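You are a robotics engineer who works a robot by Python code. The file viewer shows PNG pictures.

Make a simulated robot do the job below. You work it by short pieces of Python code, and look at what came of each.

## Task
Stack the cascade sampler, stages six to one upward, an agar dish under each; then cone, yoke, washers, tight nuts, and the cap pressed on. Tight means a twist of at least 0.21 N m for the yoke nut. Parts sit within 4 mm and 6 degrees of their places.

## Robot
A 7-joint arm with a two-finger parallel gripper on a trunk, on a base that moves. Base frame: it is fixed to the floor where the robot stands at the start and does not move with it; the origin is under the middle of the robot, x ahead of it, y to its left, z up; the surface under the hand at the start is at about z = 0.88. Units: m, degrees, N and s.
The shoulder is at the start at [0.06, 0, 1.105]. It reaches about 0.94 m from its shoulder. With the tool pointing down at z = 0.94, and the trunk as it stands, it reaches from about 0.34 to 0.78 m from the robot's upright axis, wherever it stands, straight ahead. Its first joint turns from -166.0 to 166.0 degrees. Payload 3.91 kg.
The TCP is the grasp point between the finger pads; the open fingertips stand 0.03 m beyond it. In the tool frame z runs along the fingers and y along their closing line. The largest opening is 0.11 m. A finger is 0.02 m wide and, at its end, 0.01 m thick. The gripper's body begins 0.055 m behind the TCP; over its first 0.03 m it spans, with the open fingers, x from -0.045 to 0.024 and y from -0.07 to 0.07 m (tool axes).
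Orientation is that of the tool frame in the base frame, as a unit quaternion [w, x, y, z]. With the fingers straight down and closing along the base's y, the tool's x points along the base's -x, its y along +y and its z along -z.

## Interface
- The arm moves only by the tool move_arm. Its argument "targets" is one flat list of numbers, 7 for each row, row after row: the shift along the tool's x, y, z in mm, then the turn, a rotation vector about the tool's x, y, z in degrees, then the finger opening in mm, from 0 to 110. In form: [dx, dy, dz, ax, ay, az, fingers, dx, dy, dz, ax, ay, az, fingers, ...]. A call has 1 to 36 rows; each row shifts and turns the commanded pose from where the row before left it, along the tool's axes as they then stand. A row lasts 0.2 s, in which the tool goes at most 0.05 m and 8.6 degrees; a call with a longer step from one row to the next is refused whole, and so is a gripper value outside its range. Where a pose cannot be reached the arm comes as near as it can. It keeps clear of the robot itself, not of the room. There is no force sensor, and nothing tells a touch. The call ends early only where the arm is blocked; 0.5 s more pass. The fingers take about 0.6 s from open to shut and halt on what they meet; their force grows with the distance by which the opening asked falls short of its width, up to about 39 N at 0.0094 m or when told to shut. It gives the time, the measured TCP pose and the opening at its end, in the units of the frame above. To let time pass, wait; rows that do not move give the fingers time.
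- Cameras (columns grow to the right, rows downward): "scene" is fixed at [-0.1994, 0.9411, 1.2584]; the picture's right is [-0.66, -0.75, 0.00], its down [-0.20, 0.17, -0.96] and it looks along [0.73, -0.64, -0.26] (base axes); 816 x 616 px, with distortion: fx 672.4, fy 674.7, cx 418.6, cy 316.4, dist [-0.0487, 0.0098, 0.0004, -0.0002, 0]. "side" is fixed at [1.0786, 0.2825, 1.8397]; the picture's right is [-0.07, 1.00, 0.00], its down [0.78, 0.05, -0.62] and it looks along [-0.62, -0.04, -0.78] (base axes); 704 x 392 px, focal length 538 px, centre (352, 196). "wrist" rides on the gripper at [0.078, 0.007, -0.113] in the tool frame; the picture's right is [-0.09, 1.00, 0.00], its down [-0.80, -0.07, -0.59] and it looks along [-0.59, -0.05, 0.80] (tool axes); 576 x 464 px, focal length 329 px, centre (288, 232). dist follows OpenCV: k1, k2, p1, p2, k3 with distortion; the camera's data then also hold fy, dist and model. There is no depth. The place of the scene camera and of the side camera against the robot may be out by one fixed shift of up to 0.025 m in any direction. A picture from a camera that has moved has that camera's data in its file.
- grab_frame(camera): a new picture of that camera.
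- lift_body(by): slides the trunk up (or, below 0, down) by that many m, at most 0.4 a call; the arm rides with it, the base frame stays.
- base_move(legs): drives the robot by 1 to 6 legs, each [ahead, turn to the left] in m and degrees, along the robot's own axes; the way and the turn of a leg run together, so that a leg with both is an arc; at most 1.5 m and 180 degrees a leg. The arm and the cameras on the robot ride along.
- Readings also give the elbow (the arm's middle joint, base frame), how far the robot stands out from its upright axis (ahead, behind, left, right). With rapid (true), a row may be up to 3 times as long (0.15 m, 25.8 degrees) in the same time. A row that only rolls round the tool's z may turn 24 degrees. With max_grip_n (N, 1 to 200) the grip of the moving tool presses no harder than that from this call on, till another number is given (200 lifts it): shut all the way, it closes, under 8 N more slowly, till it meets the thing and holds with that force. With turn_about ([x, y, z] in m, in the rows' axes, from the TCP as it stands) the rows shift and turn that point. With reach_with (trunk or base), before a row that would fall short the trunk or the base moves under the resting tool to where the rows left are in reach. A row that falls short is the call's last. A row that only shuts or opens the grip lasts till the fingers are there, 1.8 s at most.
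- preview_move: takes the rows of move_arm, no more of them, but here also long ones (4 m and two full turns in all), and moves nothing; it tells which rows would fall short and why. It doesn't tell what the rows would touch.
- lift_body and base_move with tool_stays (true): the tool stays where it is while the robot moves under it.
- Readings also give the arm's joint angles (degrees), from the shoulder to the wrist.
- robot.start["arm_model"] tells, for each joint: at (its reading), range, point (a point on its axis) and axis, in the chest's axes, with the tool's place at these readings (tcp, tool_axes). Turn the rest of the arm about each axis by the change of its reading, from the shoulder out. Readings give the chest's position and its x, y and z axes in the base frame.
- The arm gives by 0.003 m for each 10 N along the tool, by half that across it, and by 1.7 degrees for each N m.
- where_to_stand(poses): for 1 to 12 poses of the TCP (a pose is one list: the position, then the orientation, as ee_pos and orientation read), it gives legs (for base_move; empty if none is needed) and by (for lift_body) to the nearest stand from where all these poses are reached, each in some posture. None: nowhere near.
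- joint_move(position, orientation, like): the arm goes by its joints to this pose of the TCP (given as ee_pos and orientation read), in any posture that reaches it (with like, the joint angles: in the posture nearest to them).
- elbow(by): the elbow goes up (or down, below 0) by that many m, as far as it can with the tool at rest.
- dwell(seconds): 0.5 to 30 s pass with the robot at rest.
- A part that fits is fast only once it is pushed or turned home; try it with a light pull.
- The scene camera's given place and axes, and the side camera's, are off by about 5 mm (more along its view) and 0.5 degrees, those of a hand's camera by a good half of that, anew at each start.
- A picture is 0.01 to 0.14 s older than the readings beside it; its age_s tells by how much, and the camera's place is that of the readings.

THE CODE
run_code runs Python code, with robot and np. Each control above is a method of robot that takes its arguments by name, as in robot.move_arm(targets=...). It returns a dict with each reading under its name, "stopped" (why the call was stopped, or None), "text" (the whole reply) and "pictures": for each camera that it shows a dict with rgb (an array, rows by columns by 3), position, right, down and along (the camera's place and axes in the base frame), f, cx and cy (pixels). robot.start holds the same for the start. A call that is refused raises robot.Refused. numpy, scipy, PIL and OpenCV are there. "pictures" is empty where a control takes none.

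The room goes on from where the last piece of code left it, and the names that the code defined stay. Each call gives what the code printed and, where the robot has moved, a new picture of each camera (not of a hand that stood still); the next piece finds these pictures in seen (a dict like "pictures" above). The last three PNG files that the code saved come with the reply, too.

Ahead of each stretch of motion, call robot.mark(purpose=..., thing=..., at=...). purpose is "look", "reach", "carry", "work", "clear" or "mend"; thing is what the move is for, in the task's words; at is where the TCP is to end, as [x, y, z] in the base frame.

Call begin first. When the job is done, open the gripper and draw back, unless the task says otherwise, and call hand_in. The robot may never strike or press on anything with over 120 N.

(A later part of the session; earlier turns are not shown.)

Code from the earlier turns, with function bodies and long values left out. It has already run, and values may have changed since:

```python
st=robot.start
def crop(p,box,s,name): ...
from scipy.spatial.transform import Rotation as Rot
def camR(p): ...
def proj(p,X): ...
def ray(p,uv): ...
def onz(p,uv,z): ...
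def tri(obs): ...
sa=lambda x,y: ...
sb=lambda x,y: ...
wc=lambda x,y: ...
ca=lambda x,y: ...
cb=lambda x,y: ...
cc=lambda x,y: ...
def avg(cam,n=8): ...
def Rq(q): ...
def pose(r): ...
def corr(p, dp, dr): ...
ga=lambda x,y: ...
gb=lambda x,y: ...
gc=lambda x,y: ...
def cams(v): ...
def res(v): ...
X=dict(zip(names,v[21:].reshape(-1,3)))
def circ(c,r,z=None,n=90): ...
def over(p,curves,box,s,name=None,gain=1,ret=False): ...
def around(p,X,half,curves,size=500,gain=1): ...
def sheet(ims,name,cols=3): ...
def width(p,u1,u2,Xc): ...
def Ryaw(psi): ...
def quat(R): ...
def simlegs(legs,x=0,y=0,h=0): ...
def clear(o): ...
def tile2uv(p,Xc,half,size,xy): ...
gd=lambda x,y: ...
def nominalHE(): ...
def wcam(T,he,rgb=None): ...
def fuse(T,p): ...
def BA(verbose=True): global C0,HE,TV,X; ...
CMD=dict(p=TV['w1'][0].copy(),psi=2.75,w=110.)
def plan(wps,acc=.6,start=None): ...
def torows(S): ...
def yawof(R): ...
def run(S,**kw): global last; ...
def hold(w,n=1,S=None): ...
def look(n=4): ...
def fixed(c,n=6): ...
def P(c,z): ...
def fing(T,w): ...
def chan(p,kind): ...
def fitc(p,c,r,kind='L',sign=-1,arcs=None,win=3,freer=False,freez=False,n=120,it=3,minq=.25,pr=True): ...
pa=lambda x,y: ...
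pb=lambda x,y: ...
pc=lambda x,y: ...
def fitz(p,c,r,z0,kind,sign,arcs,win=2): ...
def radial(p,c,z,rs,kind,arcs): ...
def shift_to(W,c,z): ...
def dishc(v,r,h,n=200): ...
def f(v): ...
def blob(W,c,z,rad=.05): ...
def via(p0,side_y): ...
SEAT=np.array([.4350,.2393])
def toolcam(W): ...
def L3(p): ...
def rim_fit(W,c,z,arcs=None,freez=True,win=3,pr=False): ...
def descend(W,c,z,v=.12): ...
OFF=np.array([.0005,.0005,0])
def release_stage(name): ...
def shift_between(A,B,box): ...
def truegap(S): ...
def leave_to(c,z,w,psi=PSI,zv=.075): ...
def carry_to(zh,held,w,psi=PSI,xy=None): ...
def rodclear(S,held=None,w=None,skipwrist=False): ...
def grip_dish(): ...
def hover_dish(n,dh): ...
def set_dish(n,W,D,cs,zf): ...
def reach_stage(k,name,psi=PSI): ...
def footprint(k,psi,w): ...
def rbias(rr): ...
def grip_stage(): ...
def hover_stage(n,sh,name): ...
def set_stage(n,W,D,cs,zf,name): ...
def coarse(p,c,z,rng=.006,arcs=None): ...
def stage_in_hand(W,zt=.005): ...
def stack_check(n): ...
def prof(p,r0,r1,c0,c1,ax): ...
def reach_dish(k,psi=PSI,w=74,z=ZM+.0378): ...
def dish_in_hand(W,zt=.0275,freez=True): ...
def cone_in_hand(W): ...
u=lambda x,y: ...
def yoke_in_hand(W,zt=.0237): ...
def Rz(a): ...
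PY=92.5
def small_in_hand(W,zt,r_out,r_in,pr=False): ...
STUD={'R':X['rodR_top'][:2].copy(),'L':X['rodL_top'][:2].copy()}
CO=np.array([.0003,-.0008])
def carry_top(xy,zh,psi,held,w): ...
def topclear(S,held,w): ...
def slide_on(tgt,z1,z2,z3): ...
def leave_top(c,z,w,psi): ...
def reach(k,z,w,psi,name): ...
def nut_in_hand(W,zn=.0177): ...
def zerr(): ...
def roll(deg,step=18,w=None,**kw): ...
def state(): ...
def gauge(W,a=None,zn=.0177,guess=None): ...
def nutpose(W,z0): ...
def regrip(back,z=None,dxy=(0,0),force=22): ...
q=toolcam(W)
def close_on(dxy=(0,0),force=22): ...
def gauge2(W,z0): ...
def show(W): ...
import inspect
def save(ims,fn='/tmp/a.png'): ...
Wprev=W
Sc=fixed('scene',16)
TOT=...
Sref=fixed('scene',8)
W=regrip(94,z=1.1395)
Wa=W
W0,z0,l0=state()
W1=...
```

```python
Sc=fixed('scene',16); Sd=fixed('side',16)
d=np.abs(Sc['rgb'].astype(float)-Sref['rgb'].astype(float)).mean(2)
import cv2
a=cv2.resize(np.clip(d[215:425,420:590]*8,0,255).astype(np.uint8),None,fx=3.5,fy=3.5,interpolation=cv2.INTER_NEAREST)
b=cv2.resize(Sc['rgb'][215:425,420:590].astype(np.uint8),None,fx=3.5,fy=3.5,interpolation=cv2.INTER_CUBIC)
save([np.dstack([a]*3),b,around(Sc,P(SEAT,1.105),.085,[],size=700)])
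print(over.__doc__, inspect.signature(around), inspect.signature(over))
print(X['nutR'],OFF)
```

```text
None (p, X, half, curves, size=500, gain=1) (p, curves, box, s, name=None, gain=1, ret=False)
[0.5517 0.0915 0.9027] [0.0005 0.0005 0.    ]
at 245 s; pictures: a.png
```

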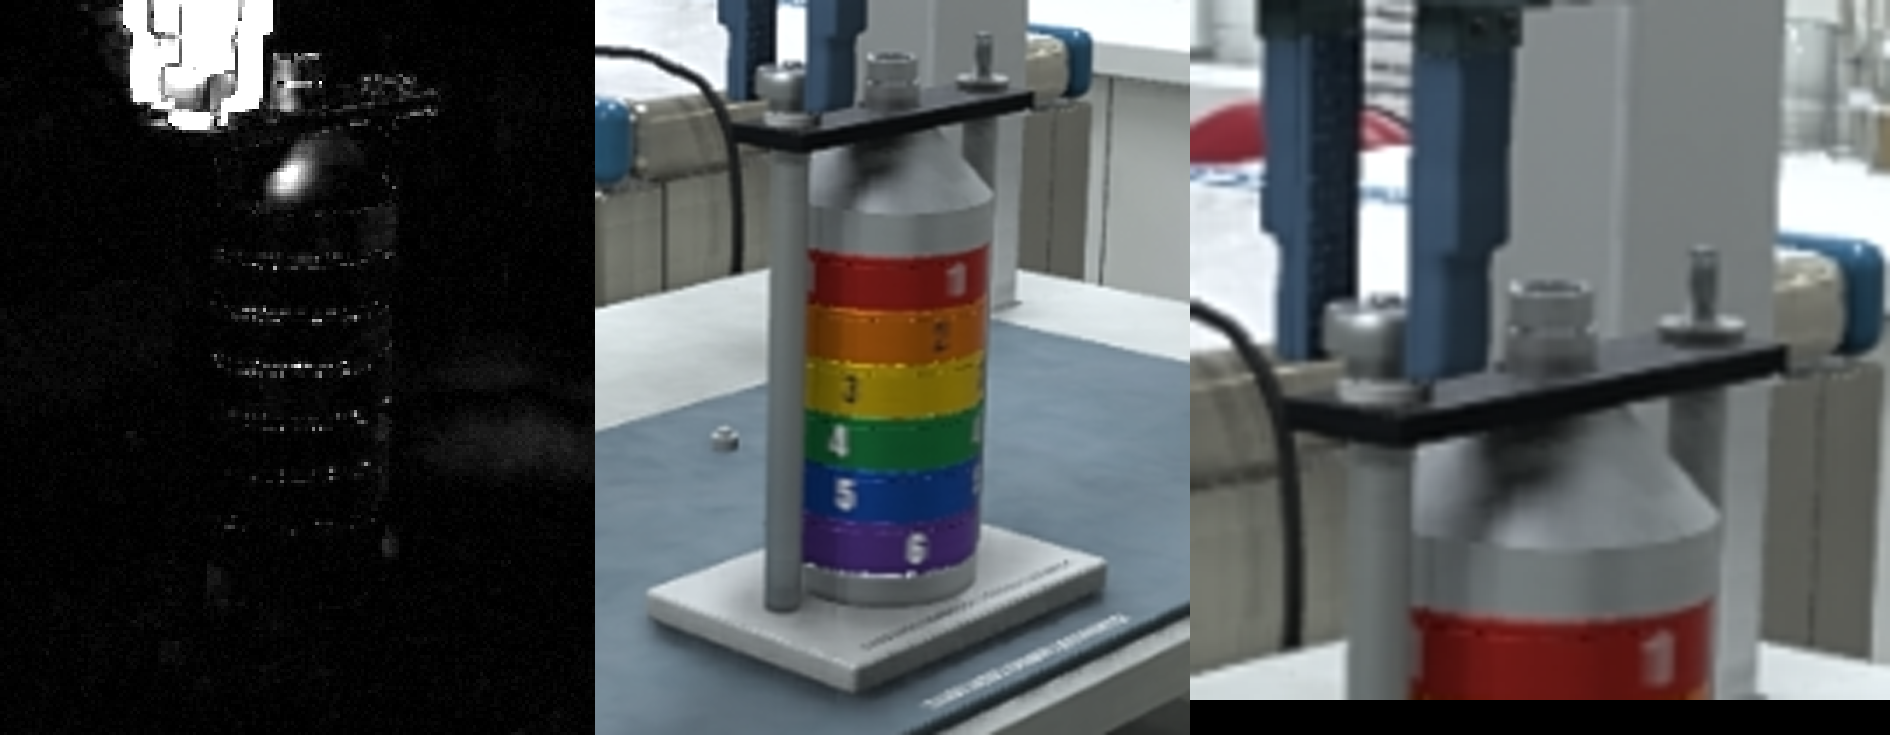

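```python
def camclear(S):
    m=9
    for s in S:
        pts=np.array([[x,y,z] for x in(.05,.08,.115) for y in(-.03,.007,.04) for z in(-.085,-.13)]+[[x,y,z] for x in(-.05,0,.05) for y in(-.075,0,.075) for z in(-.055,-.1,-.15,-.2,-.25)])@Ryaw(s[3]).T+s[:3]
        ql=(pts-P(SEAT,0))@Rz(PY-90)
        for lo,hi in [([-.018,-.078,.9],[.018,.078,1.125]),([-.043,-.043,.9],[.043,.043,1.08])]:
            m=min(m,np.linalg.norm(np.maximum(np.maximum(np.array(lo)-ql,ql-np.array(hi)),0),axis=1).min())
    return m
keep=dict(CMD); CMD['w']=42.
S=leave_top(X['nutR'],.9210,48,40.)
print(len(S),camclear(S)); print(S.round(3))
CMD.update(keep)
print(robot.preview_move(targets=torows(S))['text'])
```

```text
clear 0.0134 0.14
23 0.015428122589780107
[[  0.432   0.298   1.151 -85.     42.   ]
 [  0.437   0.29    1.18  -85.     42.21 ]
 [  0.46    0.25    1.182 -85.     43.195]
 [  0.483   0.21    1.181 -84.423  44.19 ]
 [  0.498   0.184   1.173 -76.821  44.888]
 [  0.505   0.171   1.165 -68.92   45.255]
 [  0.51    0.162   1.157 -61.02   45.53 ]
 [  0.514   0.155   1.149 -53.119  45.757]
 [  0.518   0.149   1.14  -45.218  45.955]
 [  0.521   0.144   1.132 -37.318  46.144]
 [  0.524   0.139   1.124 -29.417  46.334]
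 [  0.527   0.133   1.115 -21.517  46.524]
 [  0.53    0.128   1.107 -13.616  46.713]
 [  0.533   0.122   1.099  -5.715  46.903]
 [  0.536   0.117   1.09    2.185  47.092]
 [  0.539   0.112   1.081  10.086  47.282]
 [  0.543   0.106   1.07   17.987  47.472]
 [  0.546   0.101   1.056  25.887  47.661]
 [  0.549   0.095   1.037  33.788  47.851]
 [  0.551   0.091   0.998  39.986  48.   ]
 [  0.551   0.091   0.955  40.     48.   ]
 [  0.551   0.091   0.932  40.     48.   ]
 [  0.551   0.091   0.921  40.     48.   ]]
every row is in reach
at 245 s; pictures: scene, wrist, side
```

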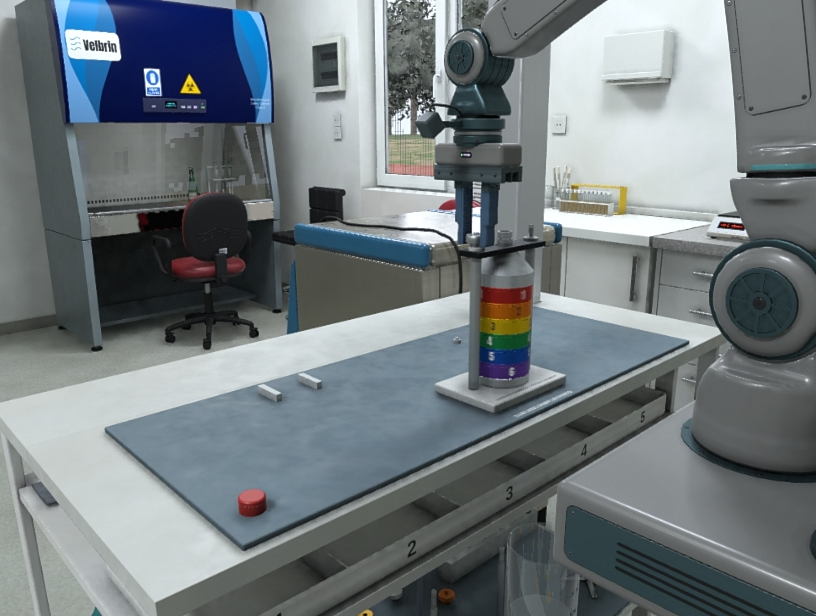

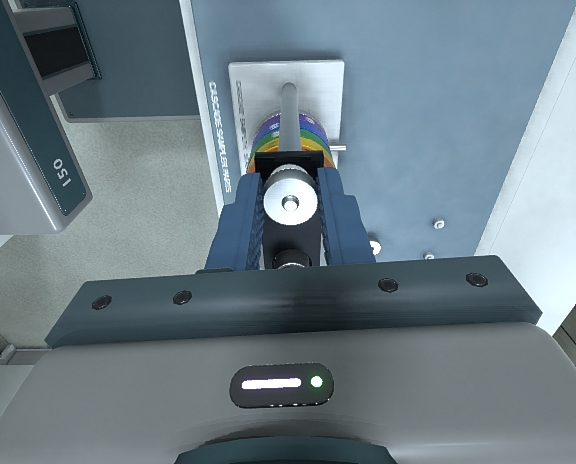

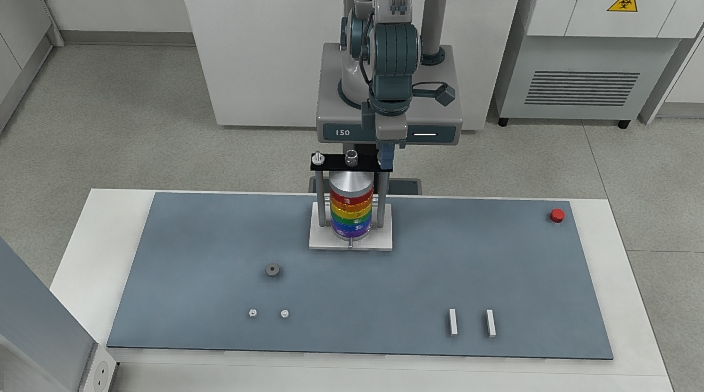

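```python
keep=dict(CMD); CMD['w']=42.
c=P(X['nutR'],0)-OFF; p0=CMD['p']; d=(c-p0)[:2]
S=plan([dict(p=P(p0,1.182),r=.02),dict(p=P(p0[:2]+d*.62,1.182),r=.05,psi=-5,w=45),dict(p=P(c,1.04),r=.055,psi=55,w=48),dict(p=P(c,.941),r=.005),dict(p=P(c,.921),v=.09)])
i=np.argmax(S[:,2]>1.176); k2=dict(CMD); CMD.update(p=S[i,:3],psi=S[i,3],w=S[i,4]); tc=topclear(S[i+1:],None,None); CMD.update(keep)
cc=camclear(S); print(len(S),tc,cc)
S=np.vstack([hold(42),S])
pv=robot.preview_move(targets=torows(S))['text']; print(pv)
assert tc>.012 and cc>.025 and 'every row' in pv
robot.mark(purpose="reach",thing="yoke nut",at=L3(P(X['nutR'],.921)))
run(S); W=look(5)
print(W['T'][0])
a,b=nut_in_hand(W,W['T'][0][2]-.9027)
save([over(toolcam(W),[circ(a,.0043),circ(b,.013)],(225,130,355,260),5,gain=1.1,ret=True)])
```

```text
22 0.0231 0.024224776280655873
every row is in reach
Traceback (most recent call last):
  File "code88", line 8, in <module>
    assert tc>.012 and cc>.025 and 'every row' in pv
           ^^^^^^^^^^^^^^^^^^^^^^^^^^^^^^^^^^^^^^^^^
AssertionError
at 245 s; pictures: scene, wrist, side
```

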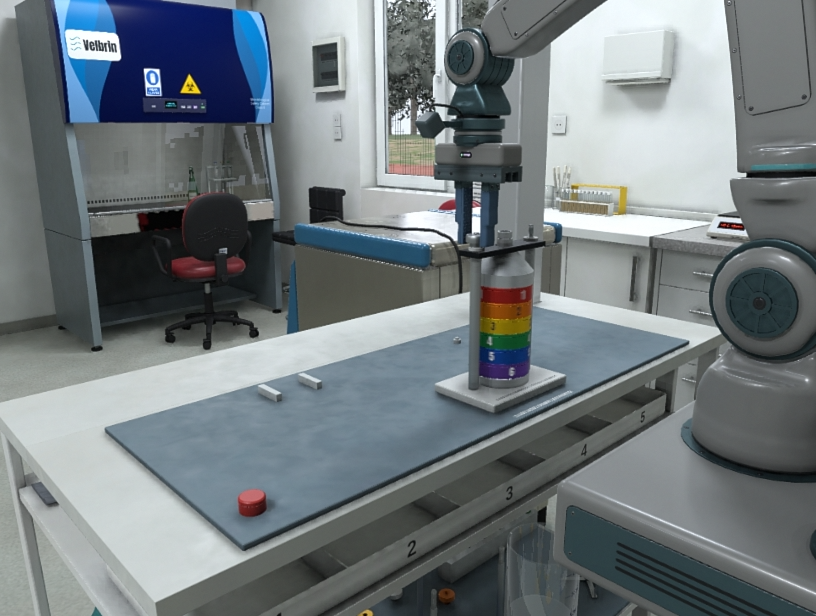

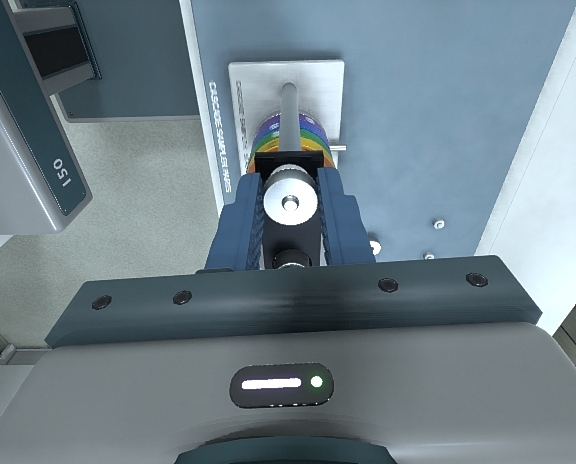

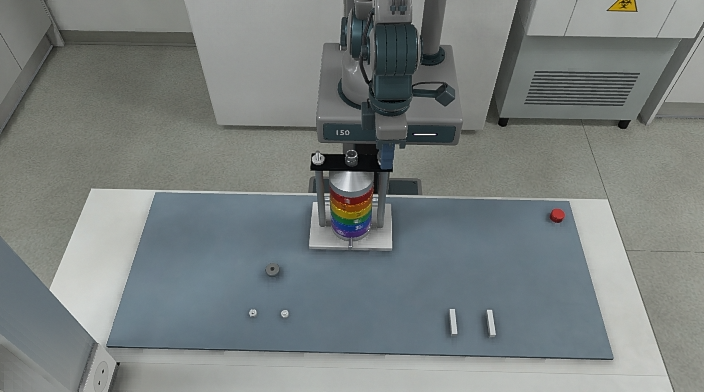

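```python
robot.mark(purpose="reach",thing="yoke nut",at=L3(P(X['nutR'],.921)))
run(S); W=look(5)
print(W['T'][0])
a,b=nut_in_hand(W,W['T'][0][2]-.9027)
save([over(toolcam(W),[circ(a,.0043),circ(b,.013)],(225,130,355,260),5,gain=1.1,ret=True)])
```

```text
t 250.4 rows 23 cmd [0.5512 0.091  0.921 ] 55.0 err mm [-0.1  1.4  0. ] deg [0.2  0.11 0.03] width 0.0473 stopped None q [30.6, 41.3, 12.9, 99.1, -12.8, 41.2, -63.3]
[0.5507 0.0924 0.9209]
nut [ 0.0011 -0.0016 -0.0182] 0.00436 [ 0.0011 -0.0016 -0.0182] 0.01308
at 250 s; pictures: scene, wrist, side, a.png
```

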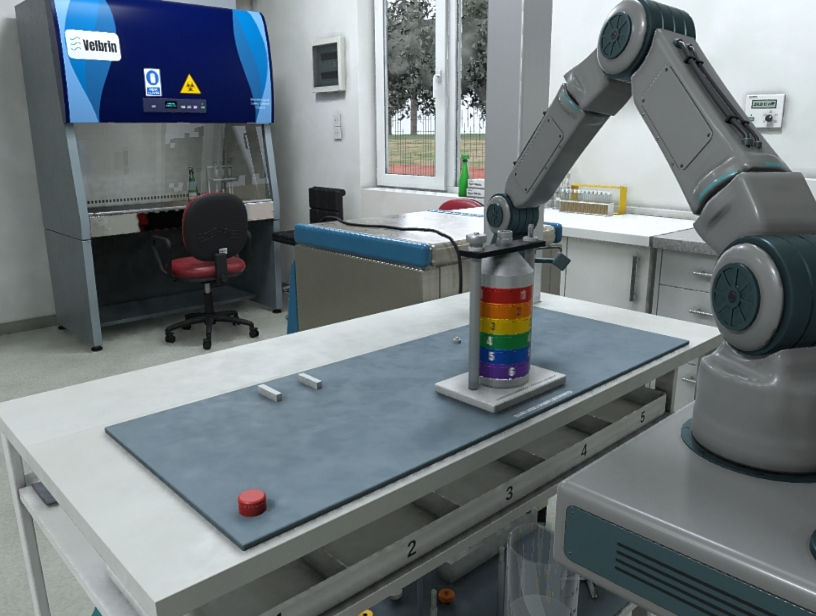

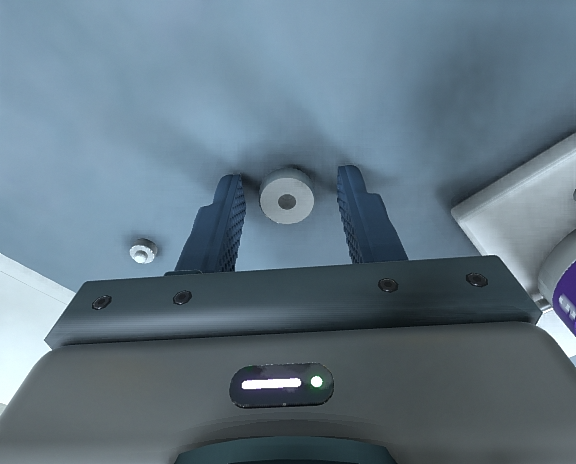

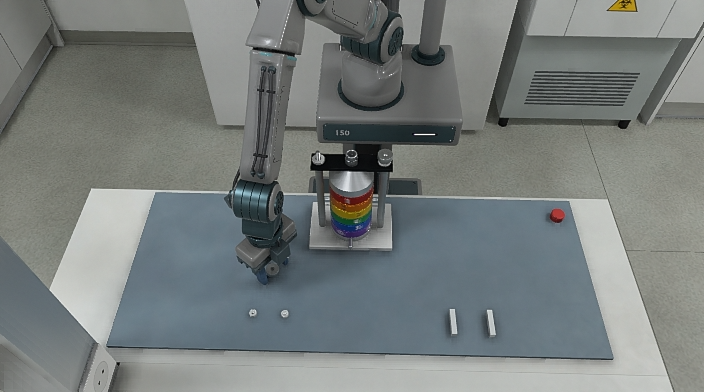

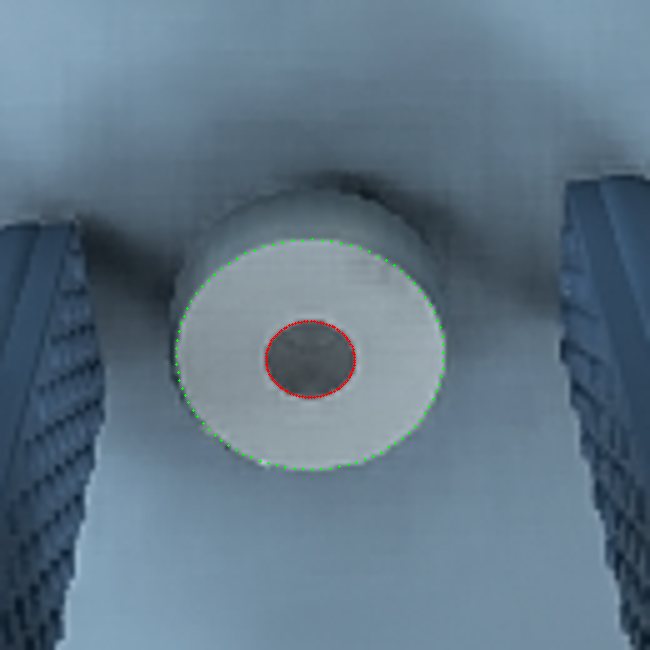

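```python
dv=Rz(CMD['psi'])@np.r_[a[:2]*.75,0]
S=np.array([np.r_[CMD['p']+dv,CMD['psi'],42]])
run(hold(0,1,S),max_grip_n=22)
W=look(5); print(W['T'][0])
a,b=nut_in_hand(W,W['T'][0][2]-.9027); ZN=W['T'][0][2]-.9027
save([over(toolcam(W),[circ(a,.0043),circ(b,.013)],(225,130,355,260),5,gain=1.1,ret=True)])
```

```text
t 252.0 rows 2 cmd [0.5526 0.091  0.921 ] 55.0 err mm [-0.8  1.8 -0.2] deg [0.2  0.11 0.03] width 0.0271 stopped None q [30.4, 41.4, 12.8, 98.8, -12.8, 41.4, -63.2]
[0.5516 0.093  0.9211]
nut [-0.      0.     -0.0184] 0.00434 [-0.      0.0001 -0.0184] 0.01311
at 252 s; pictures: scene, wrist, side, a.png
```

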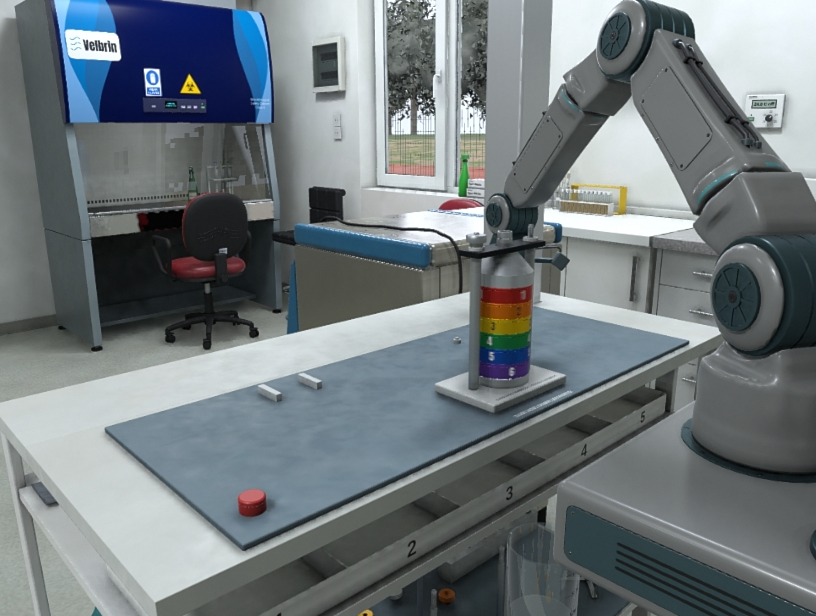

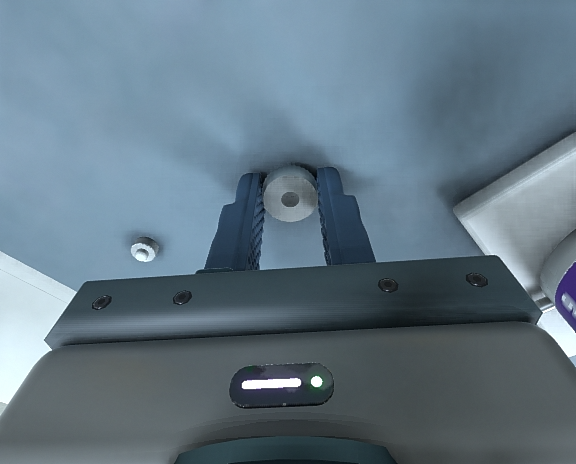

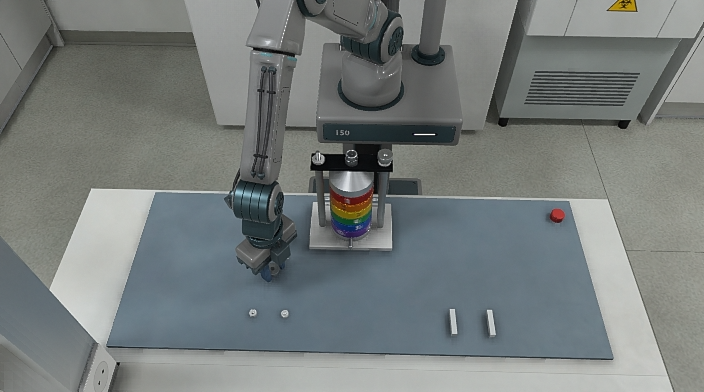

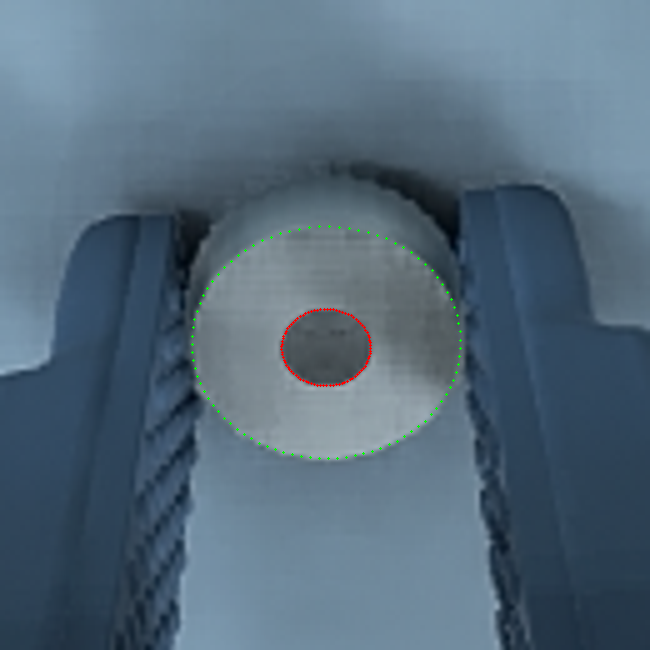

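```python
PN=154.
s=np.r_[STUD['R']+CO,0]; p0=CMD['p']; d=(p0-s)[:2]; Ld=np.linalg.norm(d); d/=Ld
S=plan([dict(p=P(p0,.96),r=.02),dict(p=P(p0[:2]-d*.015,1.09),r=.06,psi=100),dict(p=P(s[:2]+d*.07,1.204),r=.05,psi=140),dict(p=P(s,1.204),r=.015,psi=PN),dict(p=P(s,1.189),v=.08)])
tc=topclear(S,(.014,.017,.035),.028); cc=camclear(S); print(len(S),tc,cc)
pv=robot.preview_move(targets=torows(S))['text']; print(pv)
assert tc>.012 and cc>.018 and 'every row' in pv
robot.mark(purpose="carry",thing="yoke nut",at=L3(P(STUD['R'],1.143)))
run(S); W=look(6); print(W['T'][0])
a,b=nut_in_hand(W,ZN)
q=toolcam(W); zt=W['T'][0][2]
st=Rz(-CMD['psi'])@(P(STUD['R'],1.1245)-W['T'][0]); print('stud pred in tool',st)
ws=Rz(-CMD['psi'])@(P(STUD['R'],1.106)-W['T'][0])
save([over(q,[circ(a,.0043),circ(b,.013),circ(st,.0032),circ(st-[0,0,.001],.004),circ(ws,.0145)],(235,105,345,235),7,gain=1.1,ret=True)])
```

```text
15 0.029 0.017022577262370383
every row is in reach
Traceback (most recent call last):
  File "code91", line 6, in <module>
    assert tc>.012 and cc>.018 and 'every row' in pv
           ^^^^^^^^^^^^^^^^^^^^^^^^^^^^^^^^^^^^^^^^^
AssertionError
at 252 s; pictures: scene, wrist, side
```

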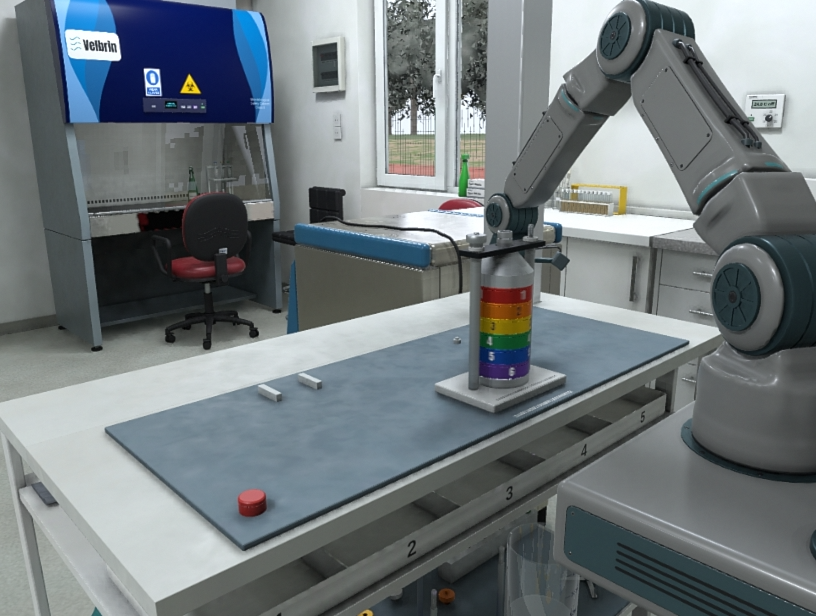

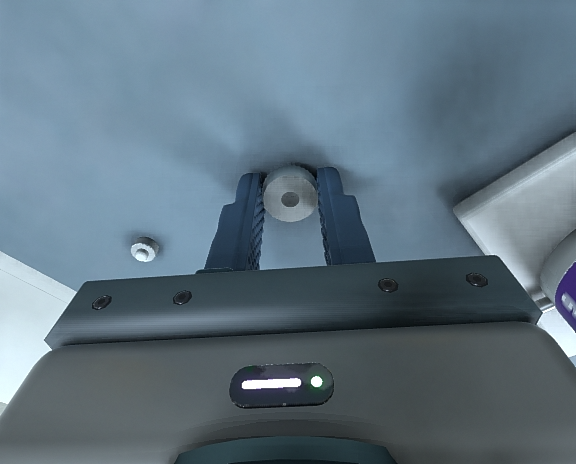

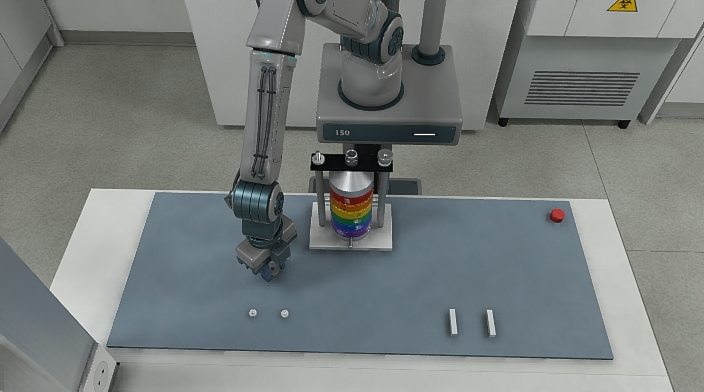

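```python
S=plan([dict(p=P(p0,.96),r=.02),dict(p=P(p0,1.10),r=.06,psi=100),dict(p=P(s[:2]+d*.07,1.204),r=.05,psi=140),dict(p=P(s,1.204),r=.015,psi=PN),dict(p=P(s,1.189),v=.08)])
tc=topclear(S,(.014,.017,.035),.028); cc=camclear(S); print(len(S),tc,cc)
pv=robot.preview_move(targets=torows(S))['text']; print(pv)
assert tc>.012 and cc>.018 and 'every row' in pv
robot.mark(purpose="carry",thing="yoke nut",at=L3(P(STUD['R'],1.143)))
run(S); W=look(6); print(W['T'][0])
a,b=nut_in_hand(W,ZN)
q=toolcam(W); zt=W['T'][0][2]
st=Rz(-CMD['psi'])@(P(STUD['R'],1.1245)-W['T'][0]); print('stud pred in tool',st)
ws=Rz(-CMD['psi'])@(P(STUD['R'],1.106)-W['T'][0])
save([over(q,[circ(a,.0043),circ(b,.013),circ(st,.0032),circ(st-[0,0,.001],.004),circ(ws,.0145)],(235,105,345,235),7,gain=1.1,ret=True)])
```

```text
15 0.029 0.027937749897465065
every row is in reach
t 255.5 rows 15 cmd [0.4383 0.1784 1.189 ] 154.0 err mm [-0.3  1.4 -0.2] deg [-0.03  0.36 -0.13] width 0.0271 stopped None q [52.7, 4.1, 40.5, 107.4, -2.9, 69.7, -162.4]
[0.4368 0.1799 1.1895]
nut [-0.      0.     -0.0184] 0.00435 [ 0.0001  0.0001 -0.0184] 0.01308
stud pred in tool [-0.0013  0.0001 -0.065 ]
at 255 s; pictures: scene, wrist, side, a.png
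```

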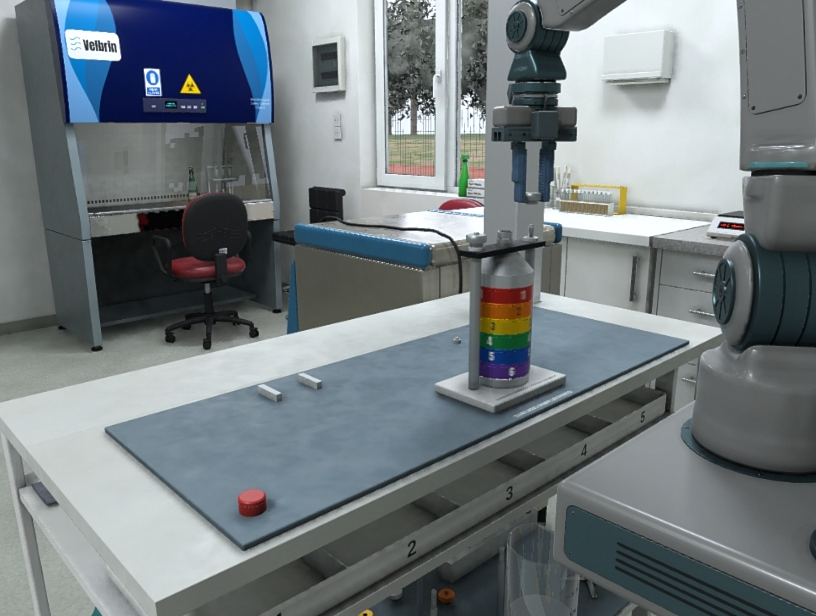

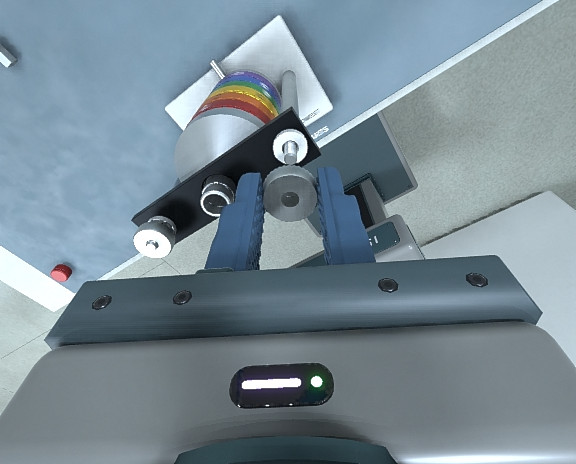

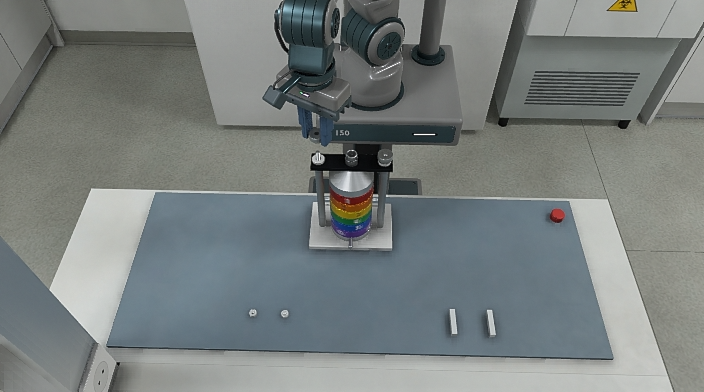

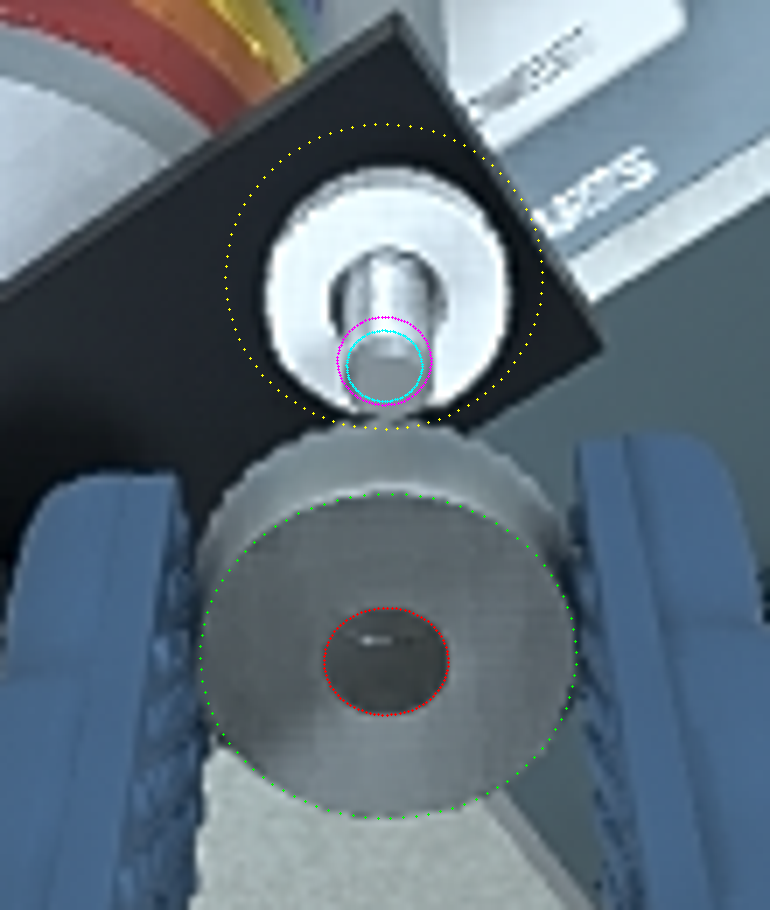

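```python
st0=np.array([0,0,st[2]])
c1,r1=fitc(q,[0,0,ws[2]],.0052,'L',sign=1,win=3,freer=True,arcs=[(60,150),(210,300)])
c2,r2=fitc(q,[0,0,ws[2]],.011,'L',sign=-1,win=3,freer=True,arcs=[(30,120),(240,330)])
c3,r3=fitc(q,st0,.003,'L',sign=1,win=2,freer=True,arcs=[(110,250)])
R_=W['T'][1]@Ryaw(0).T
print('tilt',np.degrees(Rot.from_matrix(Rz(-CMD['psi'])@R_).as_rotvec()))
for c_ in (c1,c2,c3): print('base',W['T'][0]+R_@c_, 'rel level',Rz(-CMD['psi'])@R_@c_)
print('nut bottom rel level',Rz(-CMD['psi'])@R_@np.r_[a[:2],-.0345])
save([over(q,[circ(c1,r1),circ(c2,r2),circ(c3,r3),circ(st0,.003)],(262,120,318,176),14,gain=.9,ret=True)])
```

```text
fit [ 0.0009  0.0003 -0.0834] r 0.00543 n 62 / 62 med px 0.10
fit [ 0.0006  0.0002 -0.0834] r 0.01122 n 62 / 62 med px 0.10
fit [-0.0017 -0.0011 -0.0649] r 0.00192 n 45 / 47 med px 0.18
tilt [ 0.1947 -0.2158 -0.1631]
base [0.4355 0.1799 1.106 ] rel level [ 0.0012  0.0005 -0.0834]
base [0.4358 0.1799 1.106 ] rel level [ 0.0009  0.0005 -0.0834]
base [0.4385 0.1801 1.1245] rel level [-0.0015 -0.0009 -0.065 ]
nut bottom rel level [ 0.0001  0.0001 -0.0345]
at 255 s; pictures: a.png
```

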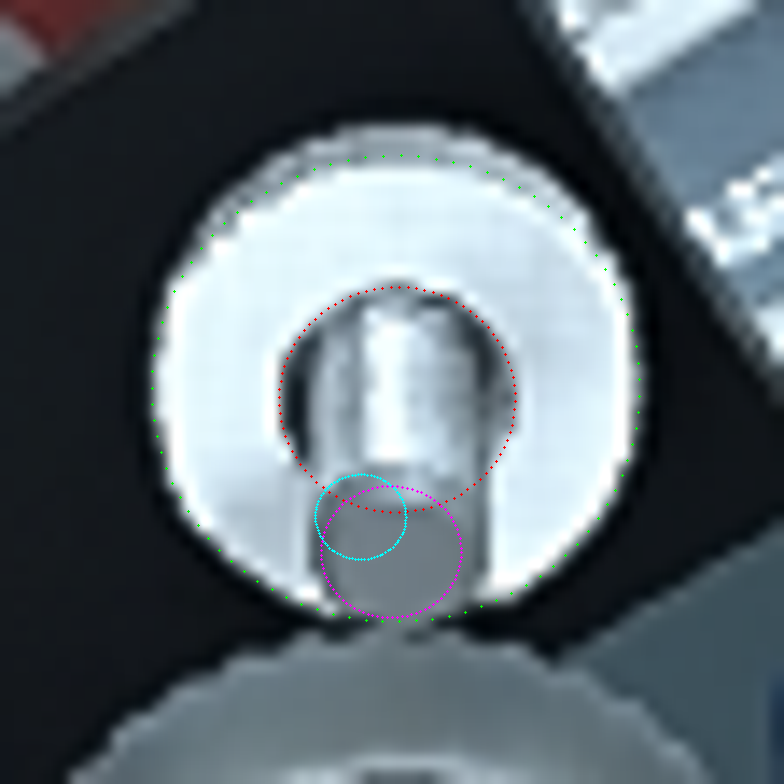

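```python
xy=CMD['p'][:2]+(Rz(PN)@np.array([.0003,.00035,0]))[:2]
S=plan([dict(p=P(xy,1.165),v=.08,r=.003),dict(p=P(xy,1.1445),v=.03)])
run(S); W,z1,l1=state()
a,b=nut_in_hand(W,ZN)
save(show(W))
```

```text
t 256.9 rows 6 cmd [0.4379 0.1782 1.1445] 154.0 err mm [-0.8  2.2  0.8] deg [-0.17  0.27 -0.24] width 0.0271 stopped None q [51.5, 6.7, 40.1, 112.5, -5.0, 62.7, -160.3]
   z 1.1451 lag deg -0.29 (cam -0.33 ) xy [-2.0188  1.2947]
nut [-0.      0.0001 -0.0184] 0.00434 [ 0.0002  0.0001 -0.0184] 0.01311
at 257 s; pictures: scene, wrist, side, a.png
```

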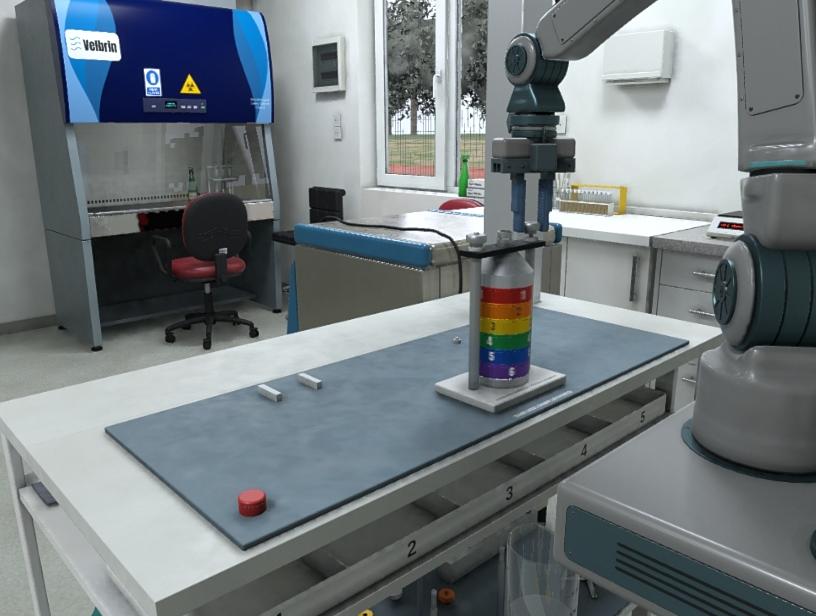

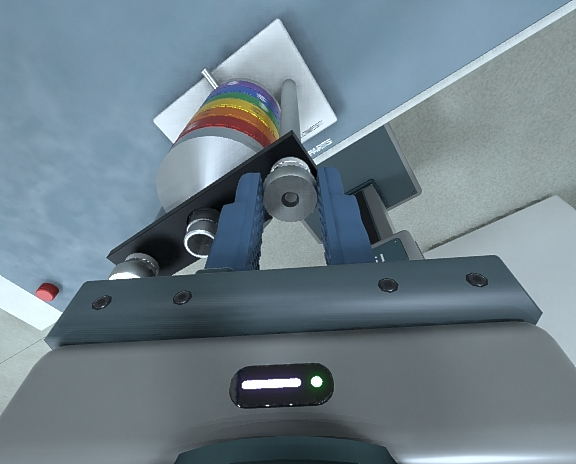

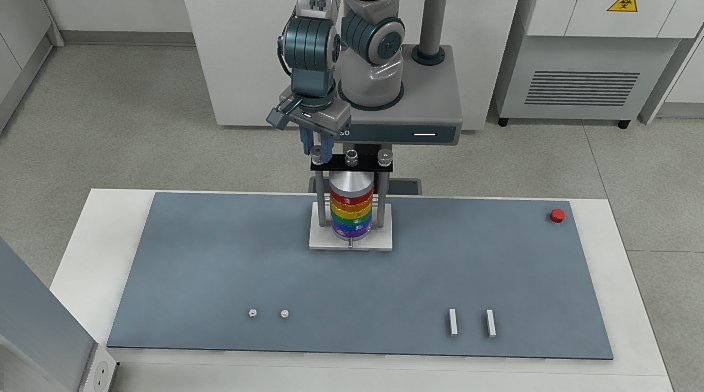

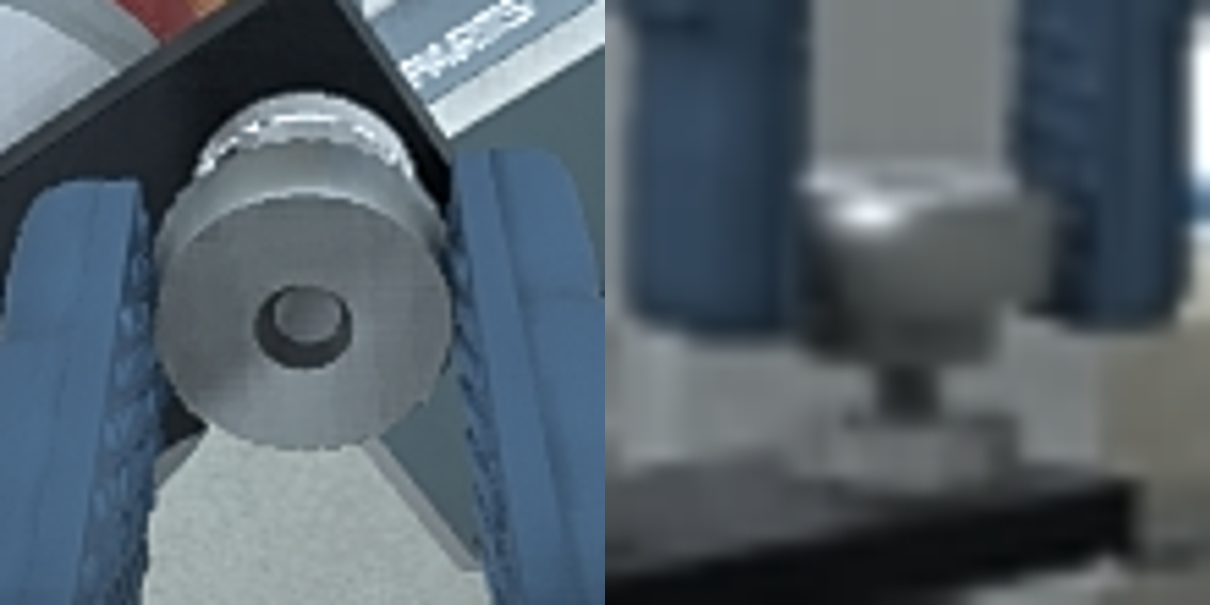

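```python
robot.mark(purpose="work",thing="yoke nut",at=L3(P(STUD['R'],1.1395)))
print(gauge2(W,ZN))
def stroke(deg,z=None,step=22,**kw):
    p=CMD['p'].copy(); S=[]
    if z is not None and abs(z-p[2])>1e-5:
        p[2]=z; S.append(np.r_[p,CMD['psi']-8,CMD['w']]); a0=8
    else:
        S.append(np.r_[p,CMD['psi']-10,CMD['w']]); a0=10
    n=int(np.ceil((deg-a0-10)/step))
    for i in range(n): S.append(np.r_[p,CMD['psi']-a0-(deg-a0-10)*(i+1)/n,CMD['w']])
    S.append(np.r_[p,CMD['psi']-deg,CMD['w']])
    return run(np.array(S),**kw)
stroke(326,z=1.1425); TOTR=326
W1,z1,l1=state(); print(gauge2(W1,ZN))
save(show(W1))
```

```text
(2.4, array([-0.    ,  0.    , -0.0184]))
t 260.5 rows 16 cmd [0.4379 0.1782 1.1425] -172.0 err mm [-0.5  1.3  1.6] deg [-0.12  0.11 -0.09] width 0.0269 stopped None q [29.7, 5.5, 16.4, 112.7, -1.9, 62.2, 162.4]
   z 1.1438 lag deg -0.1 (cam -0.12 ) xy [-1.0129  0.3972]
(-1.0, array([ 0.0003,  0.    , -0.0184]))
at 260 s; pictures: scene, wrist, side, a.png
```

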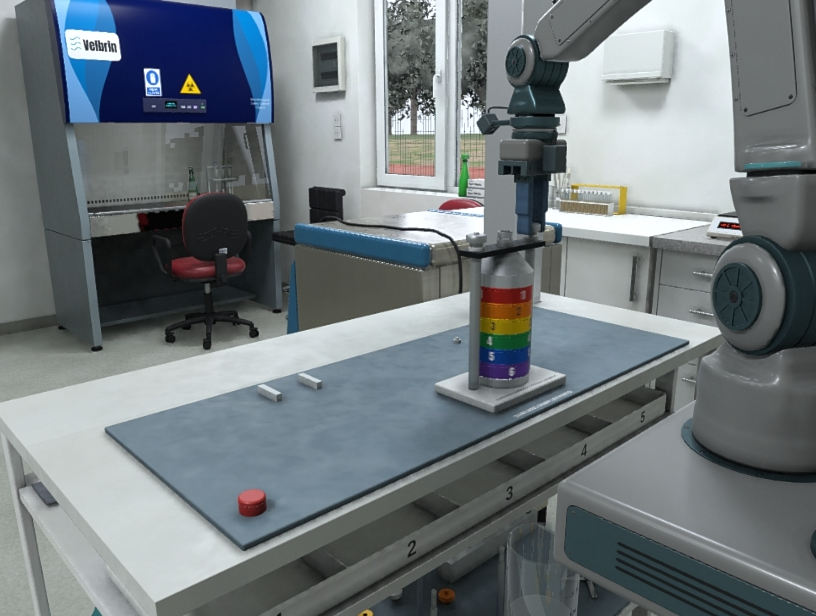

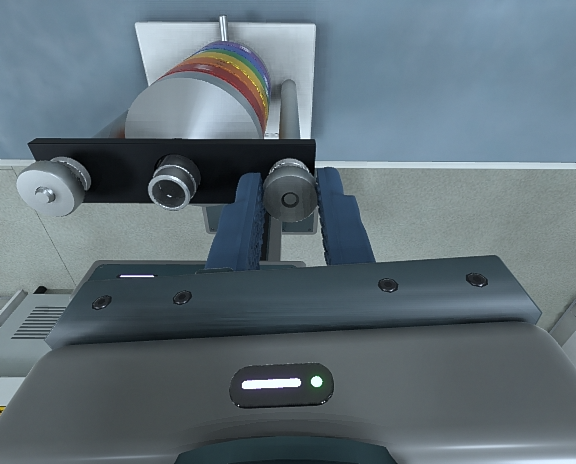

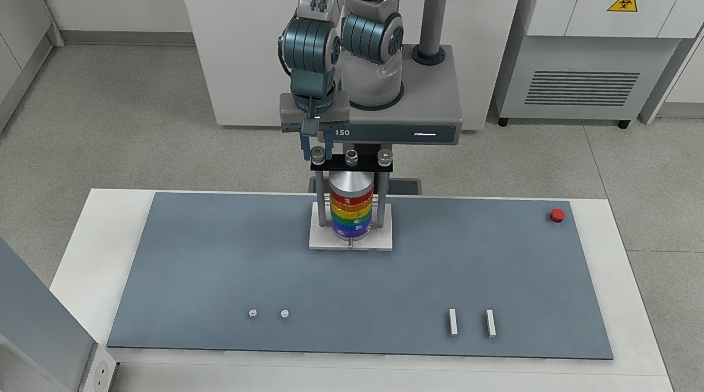

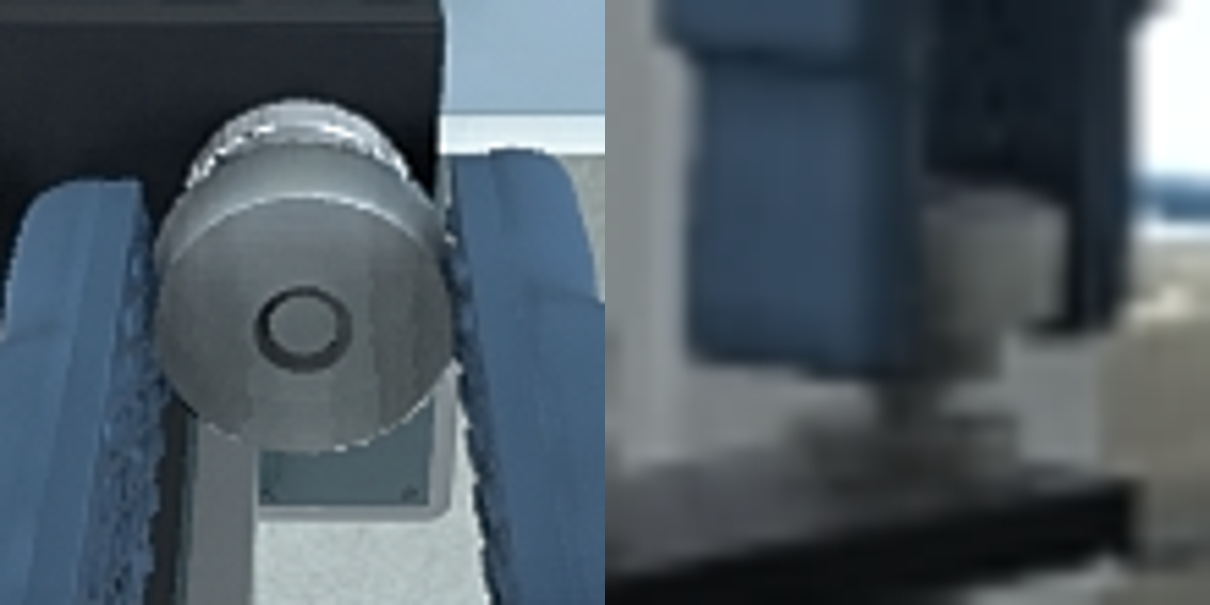

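```python
ims=[]
for z in (1.142,1.1412):
    W=regrip(328,z=z)
    h=nutpose(W,.0165); print('nut in tool',h, W['T'][0])
    ims.append(over(toolcam(W),[],(245,150,335,240),5,gain=1.2,ret=True))
    assert np.linalg.norm(h[:2])<.002
    close_on(force=22)
    stroke(328); TOTR+=328
    W1,z1,l1=state(); print(TOTR)
    ims.append(over(toolcam(W1),[],(245,150,335,240),5,gain=1.2,ret=True))
    if l1>.45: break
save(ims)
```

```text
t 264.5 rows 16 cmd [0.4379 0.1782 1.142 ] 156.0 err mm [1.  0.3 0.4] deg [-0.22  0.05  0.1 ] width 0.0416 stopped None q [53.9, 7.0, 42.7, 113.0, -5.6, 61.9, -162.2]
nut in tool [ 0.0015 -0.0002 -0.0165] [0.4374 0.1786 1.1414]
t 265.7 rows 1 cmd [0.4379 0.1782 1.142 ] 156.0 err mm [-0.3  0.4  1. ] deg [-0.25 -0.06  0.1 ] width 0.0264 stopped None q [53.8, 6.9, 42.7, 113.0, -5.6, 62.0, -162.2]
t 269.3 rows 16 cmd [0.4379 0.1782 1.142 ] -172.0 err mm [-1.2  0.3 -0.4] deg [ 0.    0.   -0.43] width 0.0266 stopped None q [25.0, 5.4, 11.4, 113.1, -1.1, 61.6, 161.9]
   z 1.142 lag deg -0.41 (cam -0.38 ) xy [-0.9645  0.2575]
654
t 273.2 rows 16 cmd [0.4379 0.1782 1.1412] 156.0 err mm [-0.8  0.6  0.3] deg [0.05 0.22 0.1 ] width 0.0426 stopped None q [43.6, 6.3, 31.4, 113.0, -3.8, 61.9, -163.9]
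nut in tool [ 0.0005 -0.0001 -0.0165] [0.4363 0.1787 1.1409]
t 274.6 rows 1 cmd [0.4379 0.1782 1.1412] 156.0 err mm [-0.9  0.5  0.2] deg [-0.09  0.14 -0.01] width 0.0265 stopped None q [43.5, 6.3, 31.4, 113.0, -3.8, 61.8, -163.8]
t 278.3 rows 16 cmd [0.4379 0.1782 1.1412] -172.0 err mm [-0.4  0.5 -2. ] deg [-0.11 -0.01  0.02] width 0.0265 stopped None q [18.7, 5.5, 4.7, 113.2, -0.7, 61.5, 160.9]
   z 1.1393 lag deg 0.08 (cam 0.14 ) xy [-0.9158  1.023 ]
982
at 278 s; pictures: scene, wrist, side, a.png
```

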